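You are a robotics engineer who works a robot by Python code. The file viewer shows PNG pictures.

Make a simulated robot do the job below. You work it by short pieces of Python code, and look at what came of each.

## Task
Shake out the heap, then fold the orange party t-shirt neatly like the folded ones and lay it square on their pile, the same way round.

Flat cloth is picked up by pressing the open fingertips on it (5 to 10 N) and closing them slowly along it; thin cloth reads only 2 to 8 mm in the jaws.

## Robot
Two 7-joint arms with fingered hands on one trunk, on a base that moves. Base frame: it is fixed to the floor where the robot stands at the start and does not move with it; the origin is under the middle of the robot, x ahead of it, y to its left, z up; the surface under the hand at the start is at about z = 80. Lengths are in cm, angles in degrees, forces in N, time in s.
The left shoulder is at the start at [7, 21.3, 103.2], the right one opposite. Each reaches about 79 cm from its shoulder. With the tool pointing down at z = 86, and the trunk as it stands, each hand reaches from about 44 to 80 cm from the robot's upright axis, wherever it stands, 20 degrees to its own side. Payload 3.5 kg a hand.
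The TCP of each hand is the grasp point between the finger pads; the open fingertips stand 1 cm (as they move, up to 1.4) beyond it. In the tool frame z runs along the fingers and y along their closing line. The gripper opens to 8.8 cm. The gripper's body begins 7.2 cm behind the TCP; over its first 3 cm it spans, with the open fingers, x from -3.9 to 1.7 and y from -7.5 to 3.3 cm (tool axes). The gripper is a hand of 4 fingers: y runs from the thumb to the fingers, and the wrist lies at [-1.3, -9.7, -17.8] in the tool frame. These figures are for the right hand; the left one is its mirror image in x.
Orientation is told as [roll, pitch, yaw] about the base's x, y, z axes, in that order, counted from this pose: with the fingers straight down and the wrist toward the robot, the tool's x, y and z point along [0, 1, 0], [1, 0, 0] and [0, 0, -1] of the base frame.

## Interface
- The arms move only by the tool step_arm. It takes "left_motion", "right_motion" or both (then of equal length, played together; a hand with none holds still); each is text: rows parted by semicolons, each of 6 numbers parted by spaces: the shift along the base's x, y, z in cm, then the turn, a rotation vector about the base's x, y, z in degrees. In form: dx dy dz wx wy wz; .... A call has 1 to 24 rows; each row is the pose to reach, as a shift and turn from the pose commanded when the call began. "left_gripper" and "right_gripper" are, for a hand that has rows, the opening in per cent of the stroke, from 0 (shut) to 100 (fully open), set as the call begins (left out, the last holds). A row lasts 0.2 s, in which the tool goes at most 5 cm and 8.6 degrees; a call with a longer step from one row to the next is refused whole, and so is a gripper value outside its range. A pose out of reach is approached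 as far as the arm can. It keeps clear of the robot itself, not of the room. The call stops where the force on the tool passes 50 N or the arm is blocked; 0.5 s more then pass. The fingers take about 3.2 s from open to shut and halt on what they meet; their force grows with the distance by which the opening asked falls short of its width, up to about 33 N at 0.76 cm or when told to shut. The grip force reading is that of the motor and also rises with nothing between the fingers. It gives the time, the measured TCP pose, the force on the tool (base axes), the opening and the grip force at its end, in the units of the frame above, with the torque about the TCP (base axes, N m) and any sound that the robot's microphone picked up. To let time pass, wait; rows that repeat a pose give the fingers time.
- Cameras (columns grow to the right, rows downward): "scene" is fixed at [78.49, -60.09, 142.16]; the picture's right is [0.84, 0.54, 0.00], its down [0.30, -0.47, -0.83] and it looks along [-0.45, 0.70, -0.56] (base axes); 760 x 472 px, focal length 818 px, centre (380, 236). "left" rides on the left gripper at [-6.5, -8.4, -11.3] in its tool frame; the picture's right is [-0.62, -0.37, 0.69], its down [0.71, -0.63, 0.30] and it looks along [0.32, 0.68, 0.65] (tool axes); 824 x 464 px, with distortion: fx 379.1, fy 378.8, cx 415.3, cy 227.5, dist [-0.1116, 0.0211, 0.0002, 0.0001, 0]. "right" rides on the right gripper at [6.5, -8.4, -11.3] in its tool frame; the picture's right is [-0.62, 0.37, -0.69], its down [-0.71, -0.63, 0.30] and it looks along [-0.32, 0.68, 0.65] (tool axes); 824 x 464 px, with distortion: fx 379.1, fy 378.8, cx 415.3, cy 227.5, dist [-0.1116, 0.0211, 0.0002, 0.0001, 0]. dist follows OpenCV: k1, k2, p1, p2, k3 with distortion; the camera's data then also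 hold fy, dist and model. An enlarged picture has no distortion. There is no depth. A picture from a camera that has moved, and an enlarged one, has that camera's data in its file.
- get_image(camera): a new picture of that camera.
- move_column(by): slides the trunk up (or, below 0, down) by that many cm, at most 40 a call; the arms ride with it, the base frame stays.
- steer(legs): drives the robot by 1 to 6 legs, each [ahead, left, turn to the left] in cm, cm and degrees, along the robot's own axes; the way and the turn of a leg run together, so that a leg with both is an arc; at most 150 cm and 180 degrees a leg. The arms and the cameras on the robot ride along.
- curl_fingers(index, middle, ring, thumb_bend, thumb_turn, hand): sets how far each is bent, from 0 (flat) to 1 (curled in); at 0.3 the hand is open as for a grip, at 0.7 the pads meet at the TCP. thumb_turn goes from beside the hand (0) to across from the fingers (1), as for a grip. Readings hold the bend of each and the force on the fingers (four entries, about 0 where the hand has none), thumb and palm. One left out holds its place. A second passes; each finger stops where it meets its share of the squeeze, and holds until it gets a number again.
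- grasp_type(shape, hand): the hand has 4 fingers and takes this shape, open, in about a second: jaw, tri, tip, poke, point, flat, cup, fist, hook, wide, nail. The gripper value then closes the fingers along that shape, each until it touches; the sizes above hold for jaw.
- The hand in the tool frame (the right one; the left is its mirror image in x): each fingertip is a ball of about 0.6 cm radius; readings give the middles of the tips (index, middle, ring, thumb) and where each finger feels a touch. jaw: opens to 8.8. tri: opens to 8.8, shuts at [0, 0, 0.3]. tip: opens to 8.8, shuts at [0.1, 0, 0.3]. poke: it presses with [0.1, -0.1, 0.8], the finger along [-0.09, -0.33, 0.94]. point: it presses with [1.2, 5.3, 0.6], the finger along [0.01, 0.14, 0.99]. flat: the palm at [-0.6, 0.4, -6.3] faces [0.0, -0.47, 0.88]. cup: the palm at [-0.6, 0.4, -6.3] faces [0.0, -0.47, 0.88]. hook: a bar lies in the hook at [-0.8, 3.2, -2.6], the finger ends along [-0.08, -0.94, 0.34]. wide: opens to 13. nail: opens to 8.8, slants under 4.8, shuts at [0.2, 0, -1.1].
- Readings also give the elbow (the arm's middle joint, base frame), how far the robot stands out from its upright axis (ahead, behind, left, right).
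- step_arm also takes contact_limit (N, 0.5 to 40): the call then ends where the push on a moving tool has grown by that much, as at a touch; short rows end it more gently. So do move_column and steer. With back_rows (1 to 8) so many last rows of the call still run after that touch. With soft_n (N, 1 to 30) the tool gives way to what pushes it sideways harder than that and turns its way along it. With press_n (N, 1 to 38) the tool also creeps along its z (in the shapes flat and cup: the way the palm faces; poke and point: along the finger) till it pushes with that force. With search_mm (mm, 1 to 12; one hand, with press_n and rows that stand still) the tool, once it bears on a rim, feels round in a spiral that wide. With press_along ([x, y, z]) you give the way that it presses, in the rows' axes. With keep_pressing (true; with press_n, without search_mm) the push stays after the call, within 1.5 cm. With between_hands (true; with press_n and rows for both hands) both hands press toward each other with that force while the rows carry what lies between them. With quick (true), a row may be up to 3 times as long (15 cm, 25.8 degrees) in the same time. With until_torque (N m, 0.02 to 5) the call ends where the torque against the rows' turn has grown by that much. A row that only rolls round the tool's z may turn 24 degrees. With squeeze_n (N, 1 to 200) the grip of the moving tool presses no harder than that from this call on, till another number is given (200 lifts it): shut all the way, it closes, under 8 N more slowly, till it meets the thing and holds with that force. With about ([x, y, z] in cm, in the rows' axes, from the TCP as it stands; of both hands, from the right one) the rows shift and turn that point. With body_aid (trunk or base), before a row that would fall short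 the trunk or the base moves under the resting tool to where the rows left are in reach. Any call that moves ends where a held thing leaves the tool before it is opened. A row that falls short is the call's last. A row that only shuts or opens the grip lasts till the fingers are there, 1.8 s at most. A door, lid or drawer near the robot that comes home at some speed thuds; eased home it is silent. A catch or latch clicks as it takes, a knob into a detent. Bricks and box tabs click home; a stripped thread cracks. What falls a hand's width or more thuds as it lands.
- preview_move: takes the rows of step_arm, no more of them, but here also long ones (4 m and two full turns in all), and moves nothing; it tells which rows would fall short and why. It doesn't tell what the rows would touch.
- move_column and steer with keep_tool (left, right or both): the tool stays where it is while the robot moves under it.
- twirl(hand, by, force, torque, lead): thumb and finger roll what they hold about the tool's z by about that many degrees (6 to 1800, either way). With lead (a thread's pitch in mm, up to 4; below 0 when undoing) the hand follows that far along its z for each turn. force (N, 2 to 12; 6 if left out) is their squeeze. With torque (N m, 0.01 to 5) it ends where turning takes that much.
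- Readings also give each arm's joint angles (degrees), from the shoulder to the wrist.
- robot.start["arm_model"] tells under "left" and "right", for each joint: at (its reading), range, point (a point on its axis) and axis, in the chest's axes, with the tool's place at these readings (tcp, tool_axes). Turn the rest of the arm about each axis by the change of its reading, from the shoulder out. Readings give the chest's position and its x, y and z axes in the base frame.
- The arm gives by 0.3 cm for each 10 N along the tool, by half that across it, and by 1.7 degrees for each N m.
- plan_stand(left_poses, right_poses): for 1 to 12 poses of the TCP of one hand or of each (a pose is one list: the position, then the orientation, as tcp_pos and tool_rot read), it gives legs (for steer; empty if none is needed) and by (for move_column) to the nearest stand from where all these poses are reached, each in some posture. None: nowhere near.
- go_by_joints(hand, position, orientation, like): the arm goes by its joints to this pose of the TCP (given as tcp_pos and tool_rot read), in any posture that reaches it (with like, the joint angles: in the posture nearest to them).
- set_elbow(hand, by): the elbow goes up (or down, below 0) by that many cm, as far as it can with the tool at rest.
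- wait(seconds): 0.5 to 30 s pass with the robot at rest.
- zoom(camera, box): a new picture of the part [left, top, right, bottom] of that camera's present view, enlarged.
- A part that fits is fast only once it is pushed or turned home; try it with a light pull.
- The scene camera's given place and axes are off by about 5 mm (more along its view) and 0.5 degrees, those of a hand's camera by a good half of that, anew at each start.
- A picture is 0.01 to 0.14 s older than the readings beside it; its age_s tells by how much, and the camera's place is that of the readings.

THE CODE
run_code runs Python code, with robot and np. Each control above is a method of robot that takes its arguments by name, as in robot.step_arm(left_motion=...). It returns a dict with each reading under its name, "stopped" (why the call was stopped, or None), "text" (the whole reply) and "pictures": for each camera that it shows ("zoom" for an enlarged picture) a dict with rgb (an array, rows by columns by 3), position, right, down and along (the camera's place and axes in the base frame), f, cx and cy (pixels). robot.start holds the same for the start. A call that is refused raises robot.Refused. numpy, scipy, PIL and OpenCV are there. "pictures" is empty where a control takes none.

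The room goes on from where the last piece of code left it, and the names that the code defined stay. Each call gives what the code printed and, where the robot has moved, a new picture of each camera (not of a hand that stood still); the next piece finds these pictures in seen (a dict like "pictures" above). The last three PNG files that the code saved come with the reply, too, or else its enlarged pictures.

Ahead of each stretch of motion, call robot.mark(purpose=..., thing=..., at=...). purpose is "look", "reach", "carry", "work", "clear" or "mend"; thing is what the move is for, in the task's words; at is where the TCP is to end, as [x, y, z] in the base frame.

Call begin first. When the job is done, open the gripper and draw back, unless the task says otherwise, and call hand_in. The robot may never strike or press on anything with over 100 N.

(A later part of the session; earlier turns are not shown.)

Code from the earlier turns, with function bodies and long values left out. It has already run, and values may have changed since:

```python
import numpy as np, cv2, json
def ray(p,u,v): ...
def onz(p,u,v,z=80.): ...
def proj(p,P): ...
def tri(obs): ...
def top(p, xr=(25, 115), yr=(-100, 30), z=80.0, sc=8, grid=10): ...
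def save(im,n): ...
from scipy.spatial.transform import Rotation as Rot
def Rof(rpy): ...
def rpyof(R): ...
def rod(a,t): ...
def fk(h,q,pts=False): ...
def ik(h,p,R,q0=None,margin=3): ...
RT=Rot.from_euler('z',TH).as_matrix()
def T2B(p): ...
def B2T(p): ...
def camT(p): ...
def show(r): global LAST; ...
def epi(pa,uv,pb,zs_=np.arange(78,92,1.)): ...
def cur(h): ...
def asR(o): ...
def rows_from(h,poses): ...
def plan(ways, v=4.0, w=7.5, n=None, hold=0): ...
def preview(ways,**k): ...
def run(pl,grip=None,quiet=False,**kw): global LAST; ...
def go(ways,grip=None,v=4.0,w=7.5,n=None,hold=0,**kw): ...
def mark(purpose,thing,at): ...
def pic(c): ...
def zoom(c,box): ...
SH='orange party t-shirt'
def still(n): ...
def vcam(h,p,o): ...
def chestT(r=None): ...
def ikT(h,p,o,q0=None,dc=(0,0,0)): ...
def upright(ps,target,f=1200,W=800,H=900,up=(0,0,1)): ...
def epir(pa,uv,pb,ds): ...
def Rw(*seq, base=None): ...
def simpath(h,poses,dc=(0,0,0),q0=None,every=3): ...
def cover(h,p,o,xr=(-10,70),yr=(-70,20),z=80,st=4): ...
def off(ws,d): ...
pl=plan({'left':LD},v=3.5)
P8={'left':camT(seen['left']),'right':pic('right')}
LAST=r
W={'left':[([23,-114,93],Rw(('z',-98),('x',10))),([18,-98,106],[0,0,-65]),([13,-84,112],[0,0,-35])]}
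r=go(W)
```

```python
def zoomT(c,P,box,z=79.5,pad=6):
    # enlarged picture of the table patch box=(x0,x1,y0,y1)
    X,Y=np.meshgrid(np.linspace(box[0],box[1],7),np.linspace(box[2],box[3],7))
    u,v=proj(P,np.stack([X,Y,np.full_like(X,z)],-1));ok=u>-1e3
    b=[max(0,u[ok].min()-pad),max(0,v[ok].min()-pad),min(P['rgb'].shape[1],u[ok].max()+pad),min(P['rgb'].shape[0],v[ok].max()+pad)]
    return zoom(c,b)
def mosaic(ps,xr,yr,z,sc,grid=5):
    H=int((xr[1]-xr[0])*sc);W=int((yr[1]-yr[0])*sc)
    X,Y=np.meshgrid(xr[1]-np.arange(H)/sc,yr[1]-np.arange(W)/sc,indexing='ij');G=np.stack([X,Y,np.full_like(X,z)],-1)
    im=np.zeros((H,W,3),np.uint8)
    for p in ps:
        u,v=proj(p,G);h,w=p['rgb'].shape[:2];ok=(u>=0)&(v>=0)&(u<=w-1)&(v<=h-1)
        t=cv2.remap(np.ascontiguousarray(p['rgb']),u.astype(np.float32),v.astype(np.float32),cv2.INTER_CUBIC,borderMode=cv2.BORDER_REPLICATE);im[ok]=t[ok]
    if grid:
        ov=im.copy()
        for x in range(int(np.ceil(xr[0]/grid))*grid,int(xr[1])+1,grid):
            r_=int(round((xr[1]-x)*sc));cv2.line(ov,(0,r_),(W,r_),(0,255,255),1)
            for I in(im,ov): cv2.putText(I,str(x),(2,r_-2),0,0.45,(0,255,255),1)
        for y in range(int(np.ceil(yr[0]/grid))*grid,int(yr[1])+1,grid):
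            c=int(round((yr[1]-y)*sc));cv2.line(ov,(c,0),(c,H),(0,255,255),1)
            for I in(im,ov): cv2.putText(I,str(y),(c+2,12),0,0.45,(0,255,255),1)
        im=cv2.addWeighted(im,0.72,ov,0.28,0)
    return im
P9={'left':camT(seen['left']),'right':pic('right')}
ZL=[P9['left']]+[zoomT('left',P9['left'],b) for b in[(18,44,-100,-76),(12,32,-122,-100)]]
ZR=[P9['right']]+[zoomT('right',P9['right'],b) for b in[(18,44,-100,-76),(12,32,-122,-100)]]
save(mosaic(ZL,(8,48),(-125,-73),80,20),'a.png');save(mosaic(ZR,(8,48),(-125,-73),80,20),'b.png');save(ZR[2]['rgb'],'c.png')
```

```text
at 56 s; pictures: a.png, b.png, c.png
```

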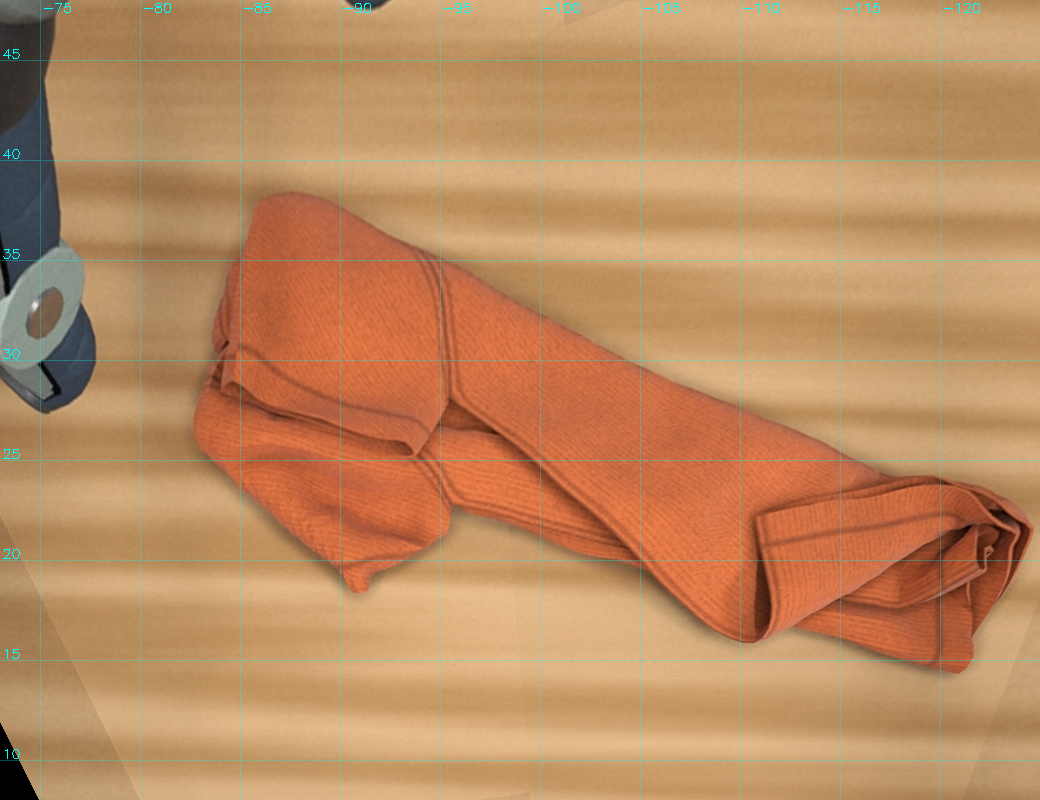

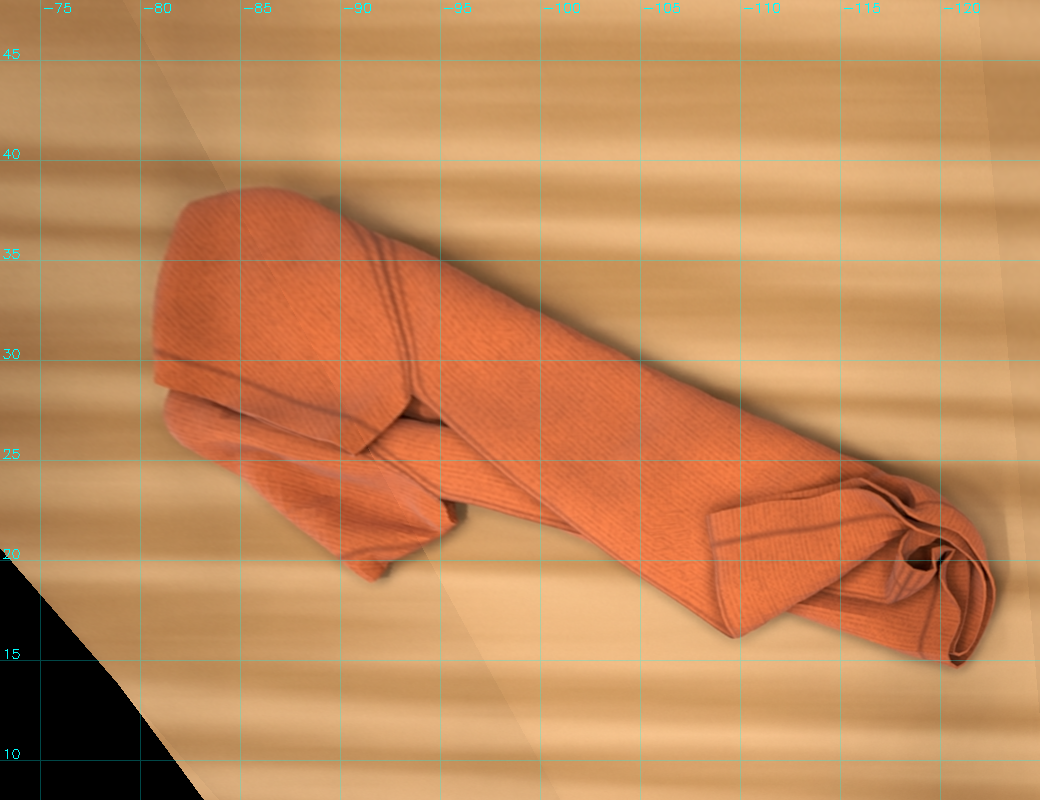

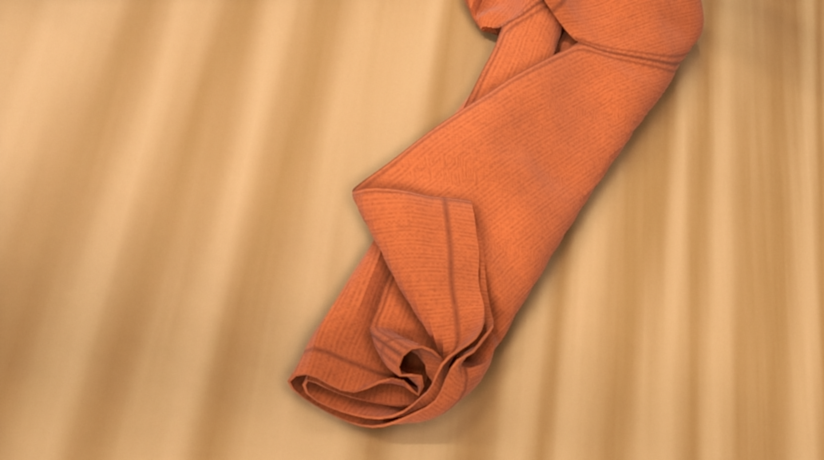

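```python
def both(xl,xr,z=80):
    # the same point as read in the two top views
    a=proj(P9['left'],[*xl,z]);b=proj(P9['right'],[*xr,z]);X,res=tri([(P9['left'],*a),(P9['right'],*b)]);return X.round(2),np.round(res[0],2)
print('corner2',both((22.25,-110.8),(22.4,-108.5)),'tip',both((15.9,-110.8),(16.1,-109.7)),'hemline',both((20.7,-111.1),(20.8,-108.7)),'hem top',both((24.1,-119.8),(24.1,-116)))
print('sleeve2',both((25.2,-93.6),(25.3,-90.8)),'armpit2',both((28,-95.4),(28.1,-93.5)),'pleat',both((14.4,-121),(14.7,-120.9)))
for yaw in (150,170,185):
    W={'right':[([20.5,-118,100],[0,0,yaw-45]),([21.3,-111.8,88],[0,0,yaw]),([21.3,-111.8,81],[0,0,yaw])]}
    pl=plan(W);print(yaw);simpath('right',pl['right'],every=6);preview(W)
```

```text
corner2 (array([  21.58, -109.64,   81.94]), np.float64(0.21)) tip (array([  15.77, -110.24,   80.93]), np.float64(0.16)) hemline (array([  20.04, -109.87,   82.02]), np.float64(0.19)) hem top (array([  22.78, -117.31,   83.1 ]), np.float64(0.23))
sleeve2 (array([ 24.19, -93.08,  82.38]), np.float64(0.22)) armpit2 (array([ 27.23, -94.98,  81.62]), np.float64(0.17)) pleat (array([  14.54, -120.95,   80.07]), np.float64(0.15))
150
   0 [  17. -132.  117.] [159.  10. -26.  85. -62. -47. -27.] 0.0 0.0
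   6 [  20. -120.  103.] [131.   5. -11.  71. -70. -46. -47.] 0.0 0.0
   12 [  21. -113.   93.] [ 99.   4.  25.  37. -58. -86. -70.] 0.0 0.0
   17 [  21. -112.   81.] [  79.   -8.   24.   12.  -14.  -97. -125.] 0.0 0.0
18 rows: every row is in reach
right fingertips at the last pose, as now bent (base frame): [[25.4, -101.5, 80.6], [26.4, -100.5, 80.7], [27.4, -99.6, 81.0], [30.6, -106.2, 80.8]]
170
   0 [  17. -132.  117.] [159.  11. -26.  84. -63. -48. -27.] 0.0 0.0
   6 [  19. -123.  108.] [135.  12.  -9.  68. -74. -55. -42.] 0.0 0.0
   12 [  21. -116.   98.] [105.  10.  28.  42. -62. -91. -66.] 0.0 0.0
   18 [  21. -112.   87.] [  86.  -13.   16.   11.   -1. -108. -151.] 0.1 0.2
   19 [  21. -112.   83.] [  82.  -13.   14.   11.   -0. -104. -153.] 0.5 0.9
   20 [  21. -112.   81.] [  80.  -13.   14.   11.   -0. -102. -153.] 0.8 1.5
21 rows: right hand would fall short: row 20, 21 (row 20: the arm is stretched; short by 2.5 cm and 0.0 degrees; the last pose is in reach with the trunk moved by -5.0 cm; with body_aid the robot looks for a place from which the rows are in reach)
right fingertips at the last pose, as now bent (base frame): [[24.8, -102.6, 80.6], [25.4, -101.3, 80.7], [26.1, -100.1, 81.0], [31.3, -105.2, 80.8]]
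185
   0 [  17. -132.  117.] [159.  11. -26.  83. -63. -49. -26.] 0.0 0.0
   6 [  19. -125.  110.] [136.  16.  -5.  65. -75. -62. -38.] 0.0 0.0
   12 [  20. -119.  101.] [109.  14.  32.  44. -61. -97. -66.] 0.0 0.0
   18 [  21. -112.   91.] [  92.  -10.   22.   17.  -20. -112. -136.] 0.0 0.0
   21 [  21. -112.   83.] [  83.  -17.    6.   11.   -0. -106. -166.] 0.9 1.5
   22 [  21. -112.   81.] [  81.  -17.    6.   11.    0. -104. -166.] 1.1 2.1
23 rows: right hand would fall short: row 21, 22, 23 (row 21: the arm is stretched; short by 1.8 cm and 2.0 degrees; the last pose is in reach with the trunk moved by -10.0 cm; with body_aid the robot looks for a place from which the rows are in reach)
right fingertips at the last pose, as now bent (base frame): [[24.7, -103.5, 80.6], [24.9, -102.1, 80.7], [25.2, -100.7, 81.0], [31.6, -104.4, 80.8]]
at 56 s; pictures: scene
```

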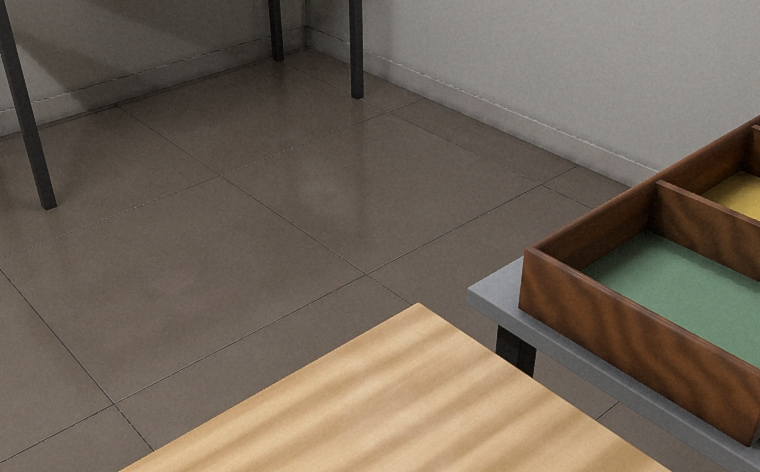

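```python
mark('reach','hem corner of the t-shirt',[20.1,-112.2,81.5])
r=go({'right':[([20,-118,100],[0,0,105]),([20.1,-112.4,88.5],[0,0,146]),([20.1,-112.2,85.5],[0,0,150])]},grip={'right':40})
def tips(h,r=None):
    r=r or LAST;p=B2T(r[h+'_tcp_pos']);R=RT.T@Rof(r[h+'_tool_rot']);return p+np.array(r[h+'_fingertips'])@R.T
print(tips('right').round(1))
Pa=camT(seen['right']);save(mosaic([Pa],(10,30),(-124,-102),82,40,grid=2),'a.png')
```

```text
t 60.5 stopped None
left T [ 12.78 -83.72 112.01] rot [ -0.1  -0.1 -34.8] F [-0.2, -0.2, 0.0] w 5.77 gf 0.0 ff [0.0, 0.0, 0.0, 0.0, 0.0, 0.0] q [170.3, 47.3, 27.6, 115.6, 37.4, -28.7, -55.6] elb [-20. -65. 134.]
right T [  20.04 -112.19   85.48] rot [  0.   0. 150.] F [0.3, 0.1, 0.0] w 3.5 gf 0.1 ff [0.1, 0.0, 0.1, 0.0, 0.1, 0.0] q [87.8, -1.5, 24.5, 26.2, -51.2, -93.4, -90.0] elb [   4. -126.  111.]
base T [ -32.78 -107.15] 0.6 chest z 114.21
["right joints allow a turn about the tool's z of: [80.0, -110.0]"]
[[  17.9 -111.5   85.2]
 [  18.5 -110.2   85.2]
 [  19.1 -109.1   85.5]
 [  22.1 -113.4   85.3]]
at 61 s; pictures: scene, right, a.png
```

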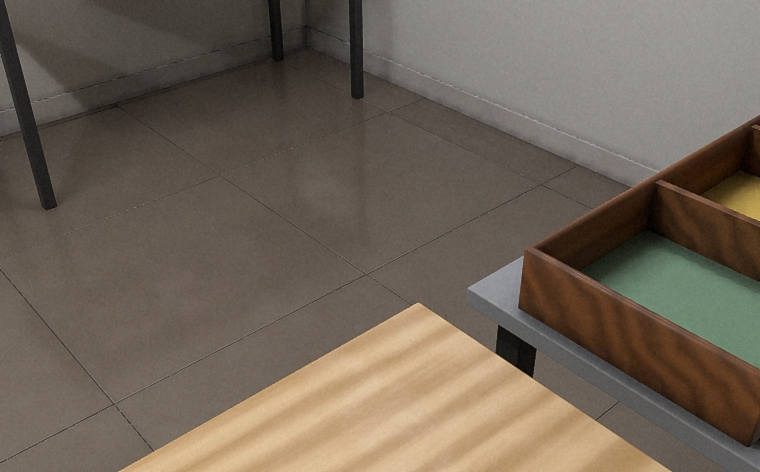

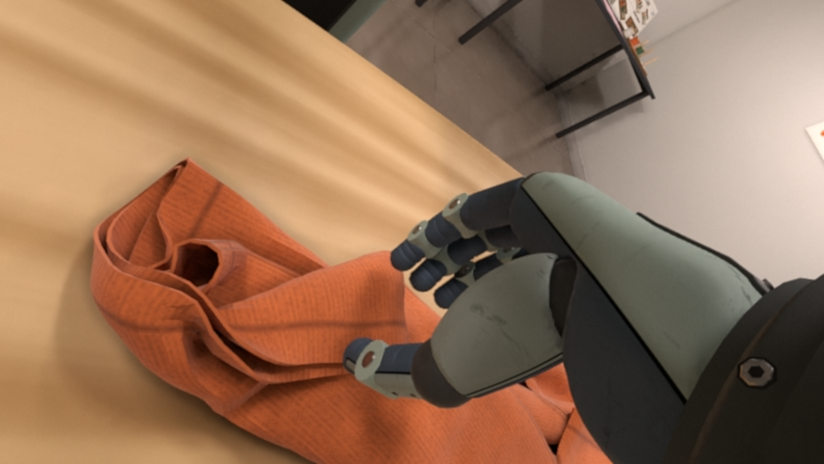

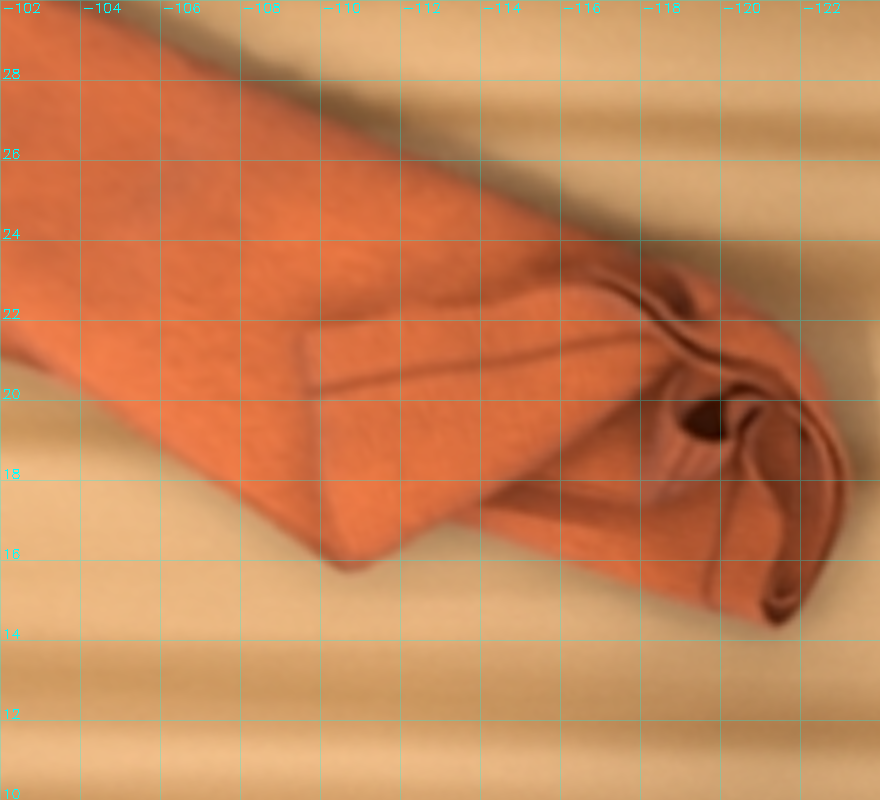

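```python
r=go({'right':[([20.0,-112.0,79.5],[0,0,150])]},v=0.7,contact_limit=3)
```

```text
t 62.8 stopped stopped in row 8 (right hand): the force on the tool changed by as much as was asked; the commanded pose now lies on the row's line, as far along as the tool got
left T [ 12.81 -83.71 111.99] rot [ -0.1  -0.1 -34.8] F [-0.3, -0.4, -0.1] w 5.77 gf 0.0 ff [0.0, 0.1, 0.1, 0.0, 0.0, 0.0] q [170.2, 47.2, 27.6, 115.6, 37.4, -28.8, -55.6] elb [-20. -65. 134.]
right T [  20.14 -112.07   82.29] rot [0.000e+00 1.000e-01 1.501e+02] F [0.2, 0.1, 2.7] w 3.53 gf 0.0 ff [0.1, 0.0, 0.0, 0.0, 0.0, 0.0] q [82.9, -3.1, 23.3, 21.0, -45.1, -93.0, -97.0] elb [   4. -125.  108.]
base T [ -32.78 -107.15] 0.6 chest z 114.2
["right joints allow a turn about the tool's z of: [30.0, -110.0]", "stopped in row 8 (right hand): the force on the tool changed by as much as was asked; the commanded pose now lies on the row's line, as far along as the tool got"]
at 63 s; pictures: scene, right
```

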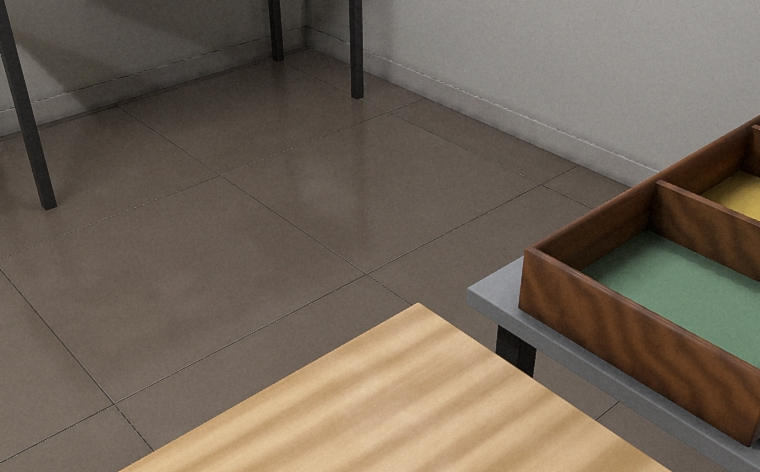

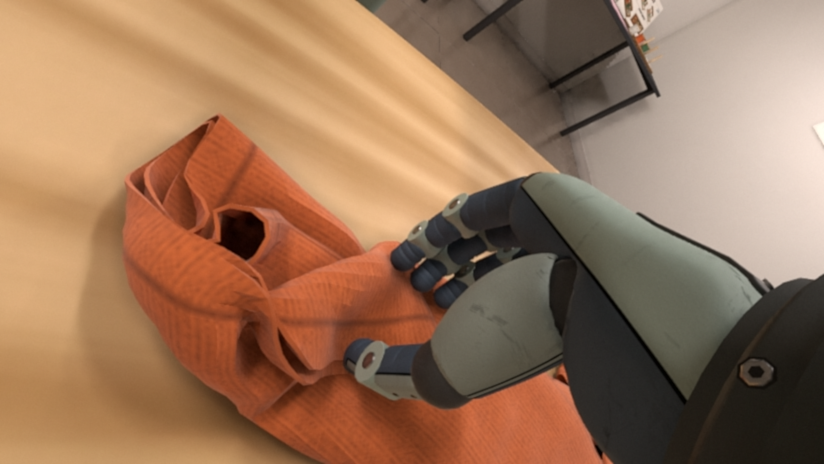

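```python
r=robot.step_arm(right_motion=still(6),right_gripper=0,press_n=5);show(r);print(r['right_fingertips'])
```

```text
t 66.0 stopped None
left T [ 12.73 -83.71 112.03] rot [ -0.   -0.1 -34.8] F [-0.4, -0.5, 0.1] w 5.77 gf 0.1 ff [0.0, 0.0, 0.0, 0.0, 0.0, 0.0] q [170.2, 47.2, 27.6, 115.5, 37.4, -28.7, -55.7] elb [-20. -65. 134.]
right T [  20.03 -112.12   82.23] rot [-1.000e-01  0.000e+00  1.501e+02] F [-0.6, 0.4, 5.3] w 0.0 gf 33.1 ff [0.0, 0.0, 0.0, 0.0, 0.1, 0.0] q [82.7, -3.1, 23.4, 20.9, -44.8, -93.0, -97.4] elb [   4. -125.  108.]
base T [ -32.78 -107.15] 0.6 chest z 114.23
[[0.5, 0.34, 0.43], [-1.04, 0.18, 0.41], [-2.38, -0.04, 0.07], [-0.05, -1.07, 0.28]]
at 66 s; pictures: scene, right
```

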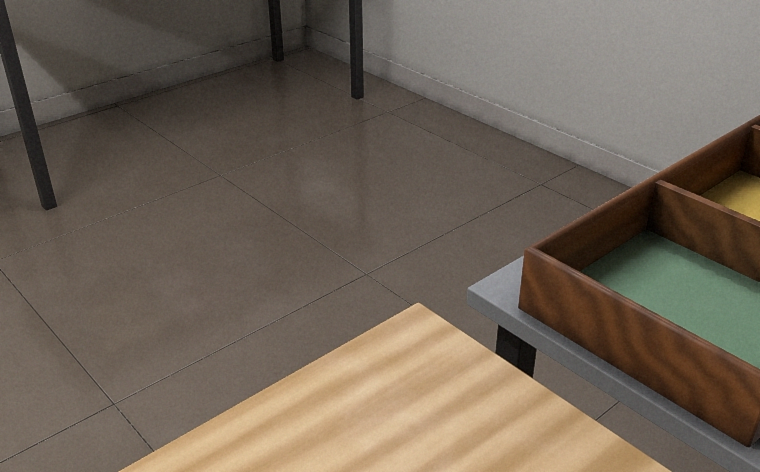

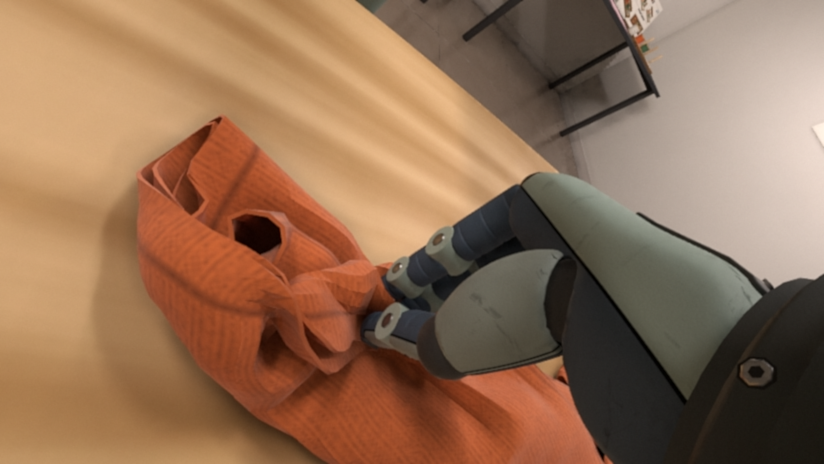

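```python
mark('work','shake out the heap: open the t-shirt by its hem corner',[36,-124,90])
r=go({'right':[([20,-113,87],[0,0,145]),([21,-117,93],[0,0,115])]},v=3)
Pl=pic('left');zl=zoomT('left',Pl,(12,32,-126,-100),z=85);save(zl['rgb'],'a.png')
```

```text
t 69.4 stopped None
left T [ 12.78 -83.75 112.02] rot [ -0.   -0.1 -34.8] F [-0.3, -0.1, 0.0] w 5.77 gf 0.0 ff [0.0, 0.0, 0.0, 0.0, 0.0, 0.0] q [170.3, 47.3, 27.6, 115.6, 37.4, -28.8, -55.6] elb [-20. -65. 134.]
right T [  20.99 -117.06   92.89] rot [-1.000e-01 -2.000e-01  1.147e+02] F [0.1, 0.3, -0.4] w 0.0 gf 32.9 ff [0.0, 0.0, 0.1, 0.0, 0.0, 0.0] q [112.1, 5.0, -1.0, 56.6, -67.0, -55.8, -61.6] elb [   3. -131.  123.]
base T [ -32.78 -107.15] 0.6 chest z 114.16
["right joints allow a turn about the tool's z of: [90.0, -10.0]"]
at 69 s; pictures: scene, right, a.png
```

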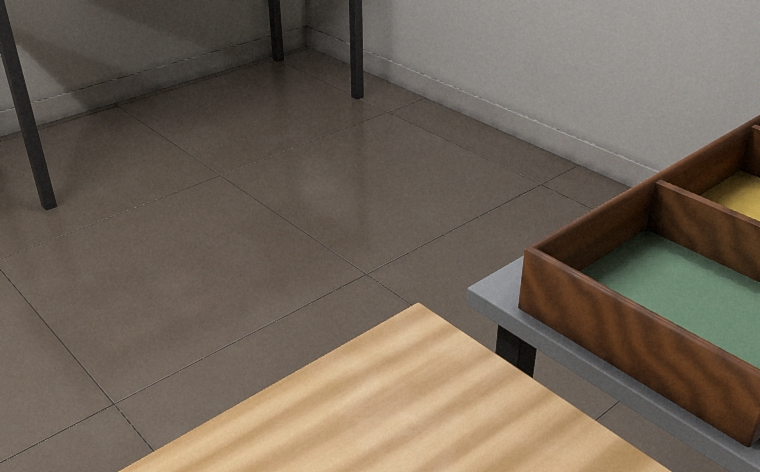

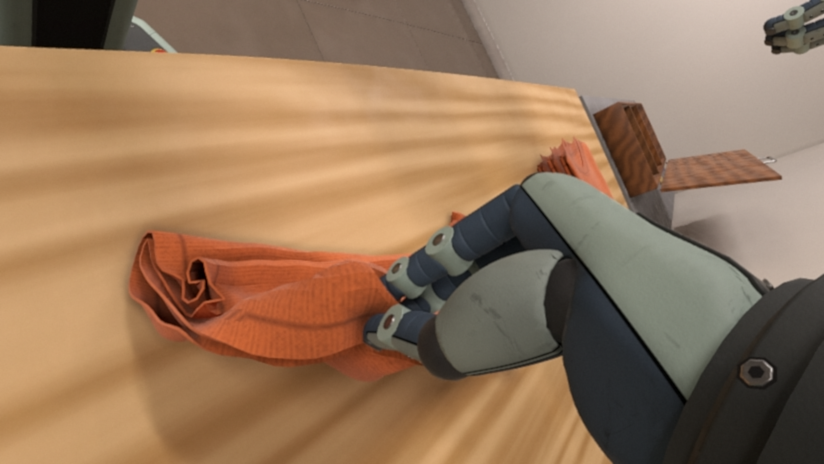

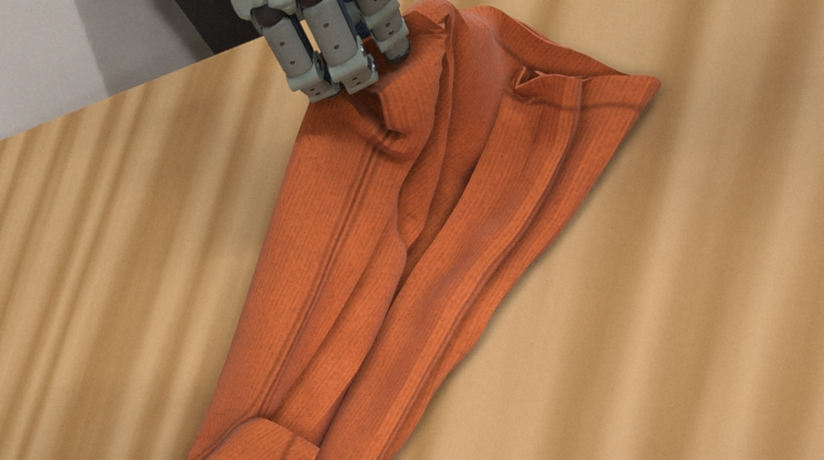

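```python
W={'right':[([28,-122,94],[0,0,85]),([37,-125,89],[0,0,55])]}
preview(W);r=go(W,v=3)
Pl=pic('left');ZL=[Pl,zoomT('left',Pl,(14,48,-104,-76)),zoomT('left',Pl,(10,40,-128,-102))]
save(mosaic(ZL,(8,52),(-130,-73),80,18),'a.png');save(zoomT('left',Pl,(13,27,-126,-112))['rgb'],'b.png')
```

```text
10 rows: every row is in reach
right fingertips at the last pose, as now bent (base frame): [[39.4, -120.2, 88.6], [40.4, -121.4, 88.6], [41.2, -122.5, 88.9], [38.8, -121.6, 88.7]]
t 72.5 stopped None
left T [ 12.77 -83.77 112.03] rot [ -0.   -0.1 -34.8] F [-0.5, -0.1, -0.2] w 5.77 gf 0.2 ff [0.0, 0.0, 0.0, 0.0, 0.0, 0.0] q [170.4, 47.3, 27.6, 115.6, 37.4, -28.8, -55.6] elb [-20. -65. 134.]
right T [  36.94 -124.9    88.99] rot [ 0.   0.4 55.4] F [0.0, 0.2, -0.1] w 0.0 gf 33.0 ff [0.0, 0.1, 0.0, 0.1, 0.0, 0.0] q [92.7, 12.4, 14.8, 22.7, -30.1, -51.3, -41.4] elb [   4. -134.  113.]
base T [ -32.78 -107.15] 0.6 chest z 114.16
["right joints allow a turn about the tool's z of: [120.0, 0.0]"]
at 73 s; pictures: scene, right, a.png, b.png
```

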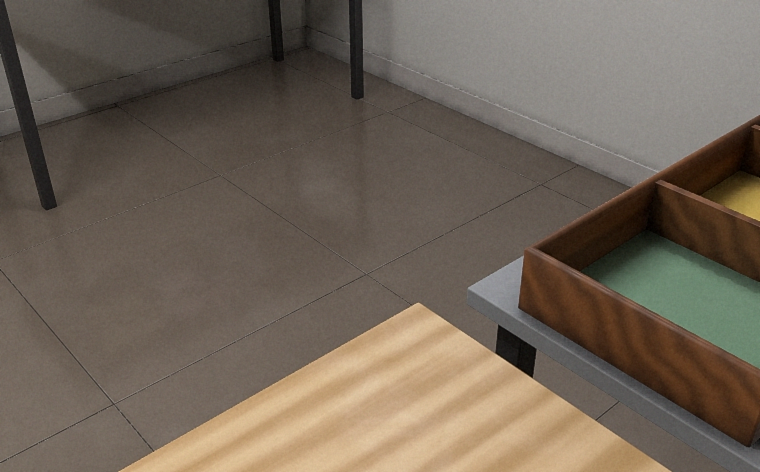

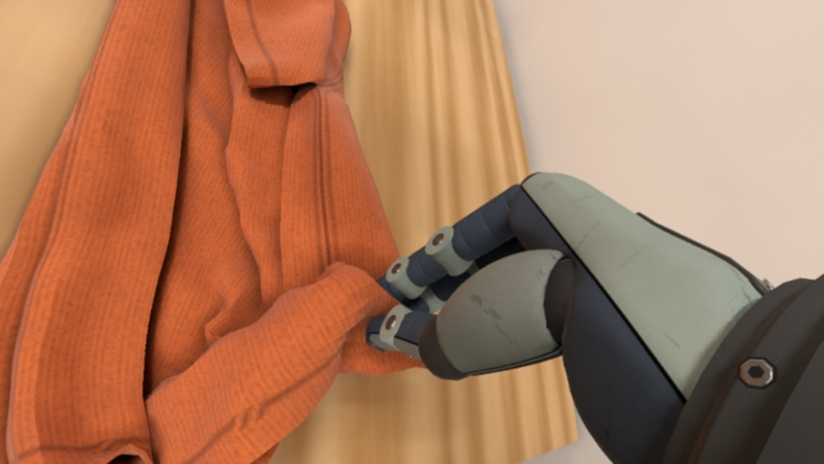

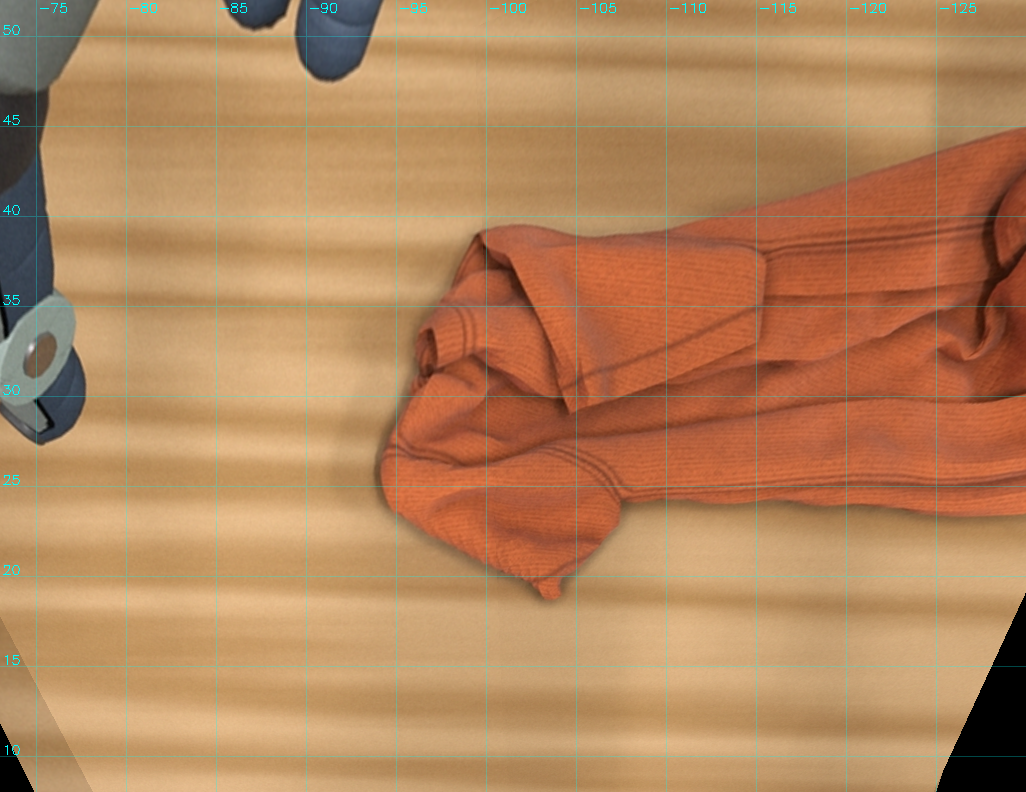

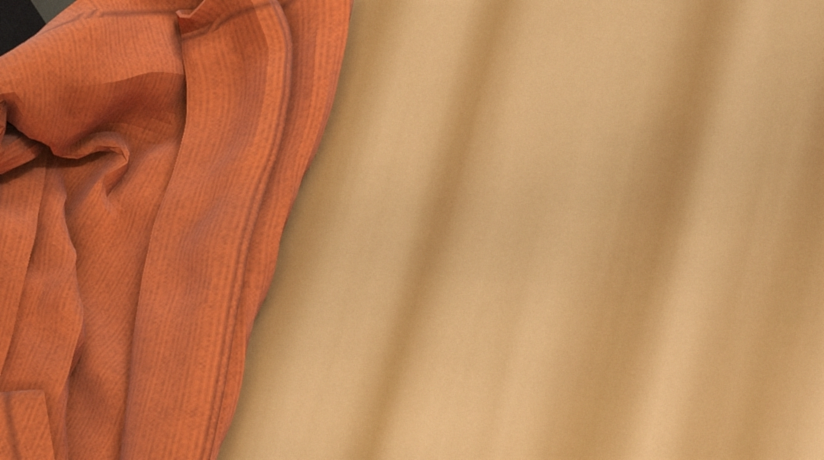

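```python
P10={'left':Pl,'right':camT(seen['right'])}
save(Pl['rgb'],'a.png')
za=zoomT('left',Pl,(20,44,-138,-115),z=84);save(za['rgb'],'b.png')
zb=zoom('right',[120,220,460,464]);save(zb['rgb'],'c.png')
```

```text
at 73 s; pictures: a.png, b.png, c.png
```

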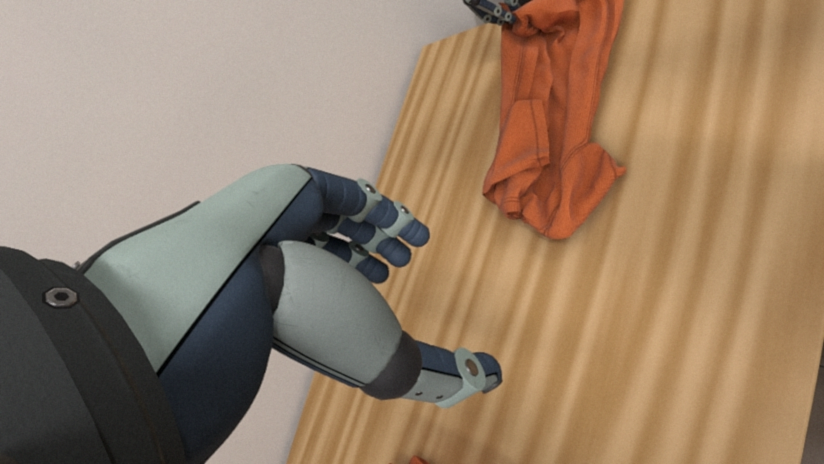

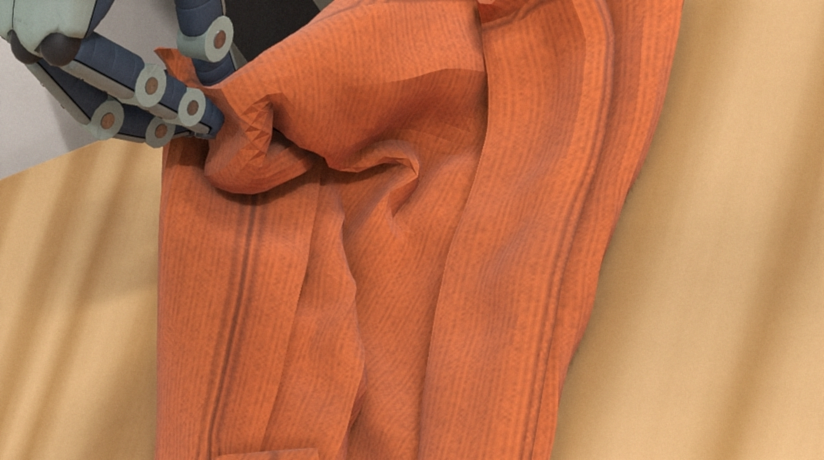

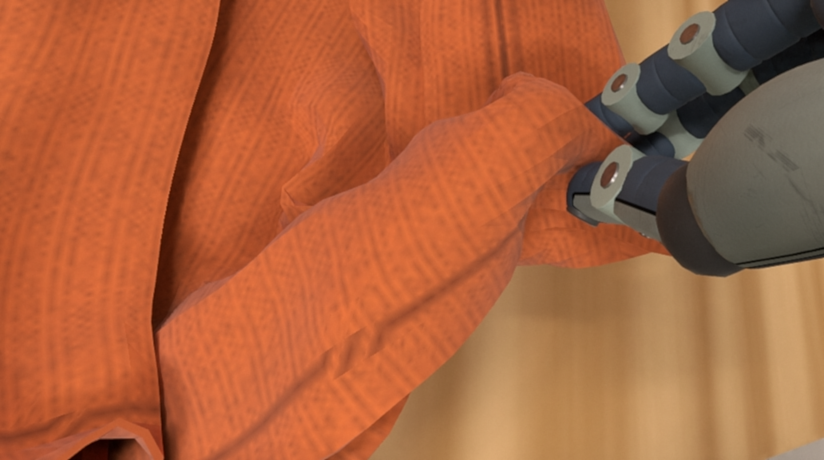

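```python
WR=[([35,-121,100],[0,-10,48]),([33,-116,113],[0,-25,35]),([32,-113,123],[0,-35,25])]
pl=plan({'right':WR});simpath('right',pl['right'],every=3)
def Raxes(z,y):
    z=np.array(z,float);z/=np.linalg.norm(z);y=np.array(y,float);y-=z*(y@z);y/=np.linalg.norm(y);return np.c_[np.cross(y,z),y,z]
for p,R in [([16,-97,103],Raxes([.6,-.45,-.65],[.7,.7,0])),([16,-97,103],Raxes([.7,-.5,-.5],[.6,.8,0])),([15,-96,104],Raxes([.45,-.6,-.65],[.8,.6,0])),([15,-96,104],Raxes([.35,-.7,-.6],[.9,.1,.3]))]:
    q,e1,e2=ikT('left',p,R);c=vcam('left',p,R)
    print(q.round(0),round(e1,1),round(e2,1),np.array(proj(c,np.array([[32,-113,123],[28,-110,100],[32,-113,70],[22,-113,98],[40,-108,98]]))).T.round(0).tolist())
```

```text
0 [  37. -124.   91.] [ 98.  13.  11.  30. -32. -46. -39.] 0.0 0.0
   3 [  35. -121.  100.] [121.  12.   5.  62. -31. -27. -35.] 0.0 0.0
   6 [  34. -117.  109.] [139.  10.   6.  81. -25. -12. -29.] 0.0 0.0
   9 [  32. -114.  118.] [152.   7.  10.  90. -16.  -1. -19.] 0.0 0.0
   11 [  32. -113.  123.] [157.   4.  12.  91. -11.   2. -13.] 0.0 0.0
[147.  -2.  41. 138.  60.  34. 104.] 0.0 0.0 [[-10000.0, -10000.0], [722.0, 263.0], [613.0, 437.0], [777.0, 387.0], [670.0, 185.0]]
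[145. -11.  39. 140.  67.  41. 130.] 0.0 0.0 [[-10000.0, -10000.0], [698.0, 318.0], [555.0, 470.0], [731.0, 443.0], [656.0, 237.0]]
[132.  38.  61. 141.  65.  39.  63.] 0.1 0.1 [[-10000.0, -10000.0], [672.0, 225.0], [578.0, 382.0], [726.0, 323.0], [612.0, 156.0]]
[132.  61.  32. 139.  -8.  36. -32.] 0.0 0.0 [[572.0, -89.0], [565.0, 217.0], [555.0, 421.0], [645.0, 264.0], [489.0, 201.0]]
at 73 s; pictures: none, as the robot has not moved
```

```python
mark('work','shake out the heap',[32,-113,135])
r=robot.move_column(by=12);LAST=r
RLv=Raxes([.35,-.7,-.6],[.9,.1,.3])
W={'right':[([35,-121,112],[0,-10,48]),([33,-116,125],[0,-25,35]),([32,-113,135],[0,-35,25])],
   'left':[([13,-84,121],None),([13,-85,118],Rot.from_matrix([cur('left')[1],RLv]).mean().as_matrix()),([13,-87,115],RLv)]}
preview(W);r=go(W,grip={'left':85})
def shake(hands,vecs,n=3):
    pl={}
    for h in hands:
        p,R=cur(h);pl[h]=[(p+np.array(v,float),R) for v in vecs*n]+[(p,R)]*2
    return pl
```

```text
14 rows: every row is in reach
left fingertips at the last pose, as now bent (base frame): [[30.2, -78.5, 116.5], [30.7, -77.7, 115.5], [31.3, -76.6, 114.7], [24.0, -77.5, 113.7]]
right fingertips at the last pose, as now bent (base frame): [[38.4, -107.3, 135.0], [38.9, -108.8, 134.8], [38.3, -110.3, 135.0], [37.5, -108.3, 134.2]]
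t 79.2 stopped None
left T [ 12.97 -87.16 115.16] rot [-49.  -21.    9.6] F [0.9, -0.2, 0.6] w 7.56 gf 0.1 ff [0.0, 0.0, 0.1, 0.0, 0.0, 0.0] q [142.9, 94.0, 32.0, 139.0, 13.7, 17.5, -44.4] elb [-25. -56. 124.]
right T [  31.92 -112.98  135.15] rot [  0.1 -35.   24.8] F [-0.3, 0.4, -0.9] w 0.0 gf 33.4 ff [0.0, 0.0, 0.0, 0.0, 0.0, 0.0] q [158.9, -0.9, 6.0, 91.5, -16.8, 3.4, -8.0] elb [ -12. -127.  153.]
base T [ -32.78 -107.15] 0.6 chest z 126.19
["left joints allow a turn about the tool's z of: [190.0, -220.0]", "right joints allow a turn about the tool's z of: [70.0, -70.0]"]
at 79 s; pictures: scene, right, left
```

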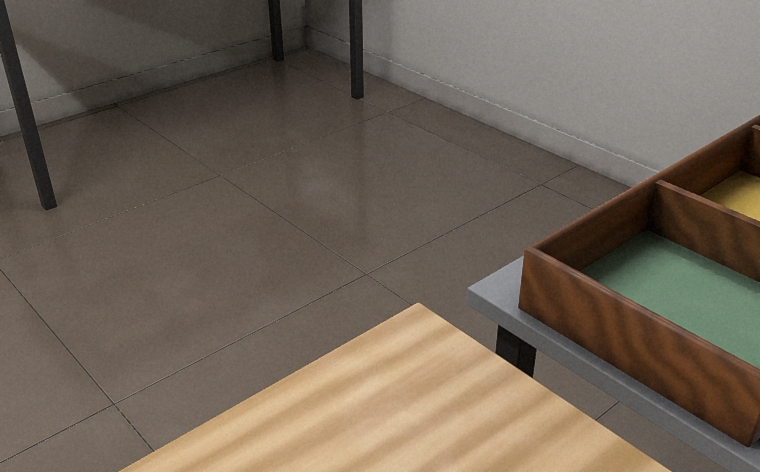

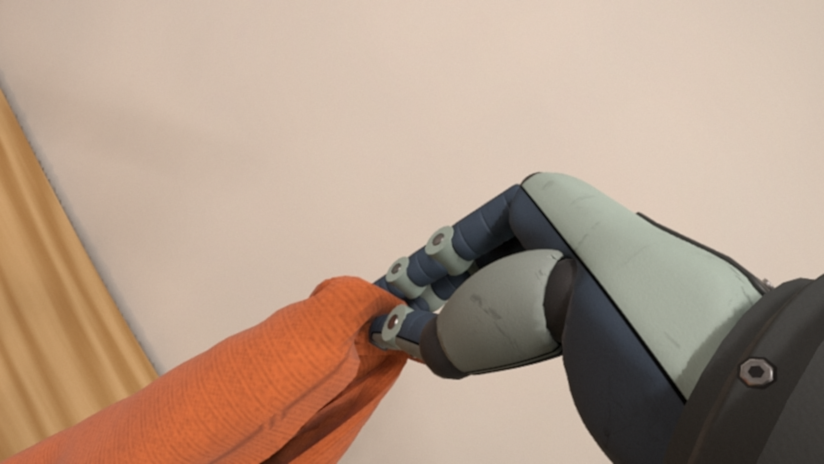

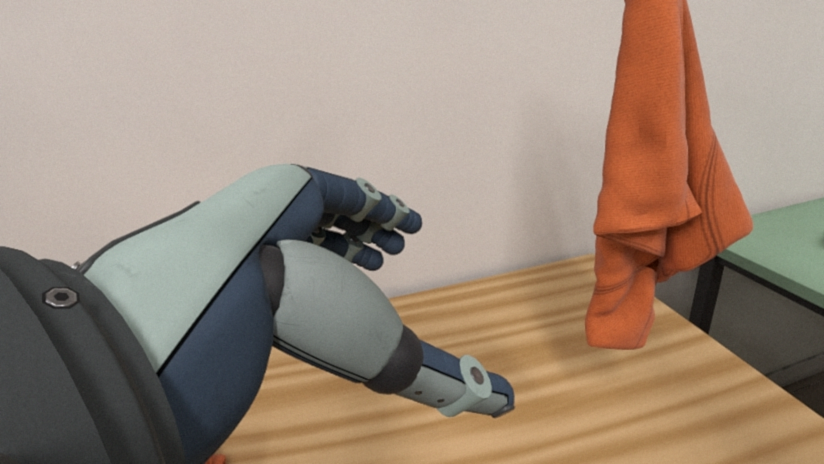

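```python
P11={k:camT(v) for k,v in seen.items()}
za=zoom('left',[570,140,780,360]);zb=zoom('left',[570,0,780,160]);zc=zoom('left',[630,165,750,265])
```

```text
at 80 s; pictures: 094_zoom.png, 095_zoom.png, 096_zoom.png
```

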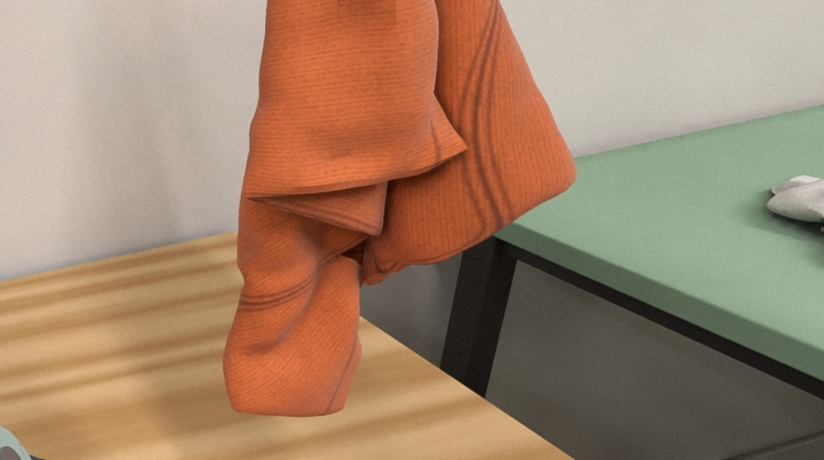

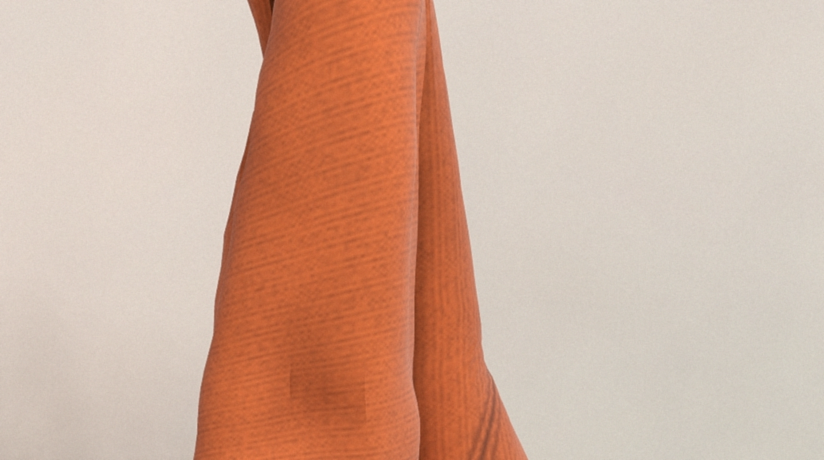

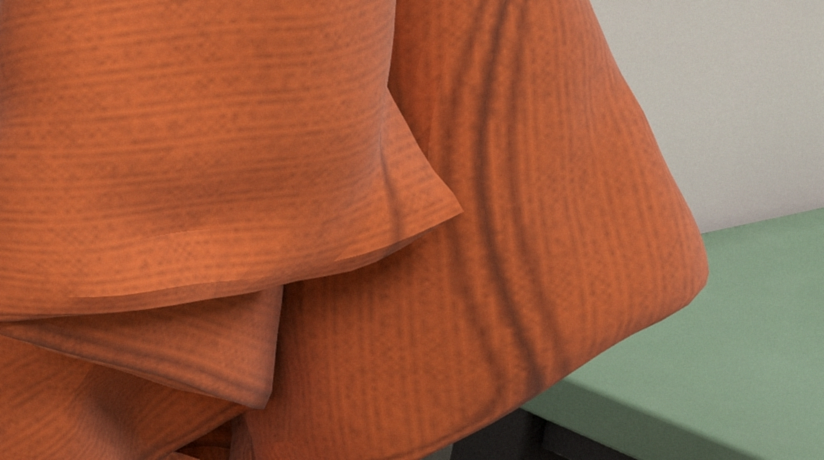

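```python
d=ray(zc,462,211);o=zc['position'];print(o.round(1),d.round(2))
for t in range(30,46,3): print(t,(o+d*t).round(1))
for uv in [(5,325),(268,408)]: print((o+ray(zc,*uv)*38).round(1))
pR,RR_=cur('right')
for dy,pos in [(-60,[34,-112,135]),(-80,[34,-112,135]),(-80,[32,-116,135]),(-100,[32,-116,135])]:
    W={'right':[(pos,Rw(('z',dy),base=RR_))]};pl=plan(W);print(dy,simpath('right',pl['right'],every=0));preview(W)
for az in (-20,-35,-50):
  for el in (15,35):
    a=np.radians(az);e=np.radians(el);R=Raxes([np.cos(a)*np.cos(e),np.sin(a)*np.cos(e),-np.sin(e)],[-np.sin(a),np.cos(a),0])
    for p in ([27,-108,106],np.array([27,-108,106])-12*R[:,2]):
        W={'left':[(p,R)]};q,w=simpath('left',plan(W)['left'],every=0) if 0 else (None,None)
        q,e1,e2=ikT('left',p,R);print(az,el,np.round(p),q.round(0),round(e1,1),round(e2,1))
```

```text
[ 1.000e-01 -8.490e+01  1.237e+02] [ 0.6  -0.72 -0.34]
30 [  18.2 -106.6  113.5]
33 [  20.  -108.8  112.5]
36 [  21.8 -110.9  111.5]
39 [  23.6 -113.1  110.5]
42 [  25.4 -115.3  109.4]
45 [  27.2 -117.5  108.4]
[  27.2 -106.4  107.9]
[  23.7 -109.6  107. ]
-60 (array([131.45400272, -20.        ,  49.573155  ,  39.4045429 ,
        81.        ,   6.49367537,  -6.56215366]), np.float64(0.8317442669930242))
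10 rows: right hand would fall short: row 9, 10 (row 9: the arm would meet the robot's body; short by 0.1 cm and 3.0 degrees; the last pose is in reach with the trunk moved by -10.0 cm; with body_aid the robot looks for a place from which the rows are in reach)
right fingertips at the last pose, as now bent (base frame): [[41.0, -107.5, 134.8], [40.1, -108.7, 134.7], [38.4, -108.8, 134.8], [39.7, -107.2, 134.2]]
-80 (array([135.73497056, -20.        ,  38.53650449,  48.71829158,
        81.        ,  -4.21947379,   8.85416178]), np.float64(5.011763700497785))
13 rows: right hand would fall short: row 9, 10, 11, 12, 13 (row 9: the arm would meet the robot's body; short by 0.1 cm and 3.0 degrees; no clear posture reaches the last pose from here; it does with the base 0.0 cm ahead and 10.0 to the left; it does with the tool turned by [4.0, -12.0, 9.0] degrees about the base axes; with body_aid the robot looks for a place from which the rows are in reach)
right fingertips at the last pose, as now bent (base frame): [[41.0, -107.7, 134.8], [39.7, -108.5, 134.7], [38.1, -108.0, 134.8], [39.8, -107.0, 134.2]]
-80 (array([139.16497923, -20.        ,  32.91961832,  54.19123713,
        81.        , -10.17465307,  11.6781146 ]), np.float64(3.4748791362635063))
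13 rows: right hand would fall short: row 10, 11, 12, 13 (row 10: the arm would meet the robot's body; short by 0.1 cm and 3.0 degrees; another posture of the arm reaches the last pose; with body_aid the robot looks for a place from which the rows are in reach)
right fingertips at the last pose, as now bent (base frame): [[38.0, -111.0, 134.8], [36.6, -111.7, 134.7], [35.0, -111.3, 134.8], [36.8, -110.3, 134.2]]
-100 (array([140.71892315, -20.        ,  26.24779237,  57.70903608,
        81.        , -19.28904236,  21.34550776]), np.float64(7.550239766311793))
16 rows: right hand would fall short: row 10, 11, 12, 13, 14, 15, 16 (row 10: the arm would meet the robot's body; short by 0.1 cm and 3.0 degrees; no clear posture reaches the last pose from here; it does with the base 21.2 cm ahead and 21.2 to the left; it does with the tool turned by [-22.0, -17.0, 12.0] degrees about the base axes; with body_aid the robot looks for a place from which the rows are in reach)
right fingertips at the last pose, as now bent (base frame): [[37.9, -111.1, 134.8], [36.4, -111.4, 134.7], [35.0, -110.5, 134.8], [37.0, -110.1, 134.2]]
-20 15 [  27 -108  106] [ 78.   8.  68.  92. -19. 100.  -3.] 0.0 0.0
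-20 15 [  16. -104.  109.] [ 80.  22.  72. 123.  -0. 112.  12.] 1.7 4.9
-20 35 [  27 -108  106] [109. -20.  50.  79.  81.  28. 102.] 0.1 0.4
-20 35 [  18. -105.  113.] [ 60.  21. 106. 121.  -0. 112. -29.] 2.2 6.6
-35 15 [  27 -108  106] [ 84.  16.  62. 100. -19.  85.  -1.] 0.0 0.0
-35 15 [  18. -101.  109.] [ 99.  25.  49. 130. -10.  99.  18.] 0.0 0.0
-35 35 [  27 -108  106] [ 60.  17. 102. 100.  -8.  89. -39.] 0.0 0.0
-35 35 [  19. -102.  113.] [ 77.  29.  83. 126. -44. 107. -58.] 0.0 0.0
-50 15 [  27 -108  106] [ 88.  22.  55. 103. -27.  66.  -6.] 0.0 0.0
-50 15 [ 20. -99. 109.] [ 84.  41.  50. 127. -67.  62. -49.] 0.0 0.0
-50 35 [  27 -108  106] [ 89.  21.  80. 101.  47.  60.  29.] 0.0 0.0
-50 35 [  21. -100.  113.] [123.  24.  57. 127.  57.  50.  65.] 0.0 0.0
at 80 s; pictures: scene
```

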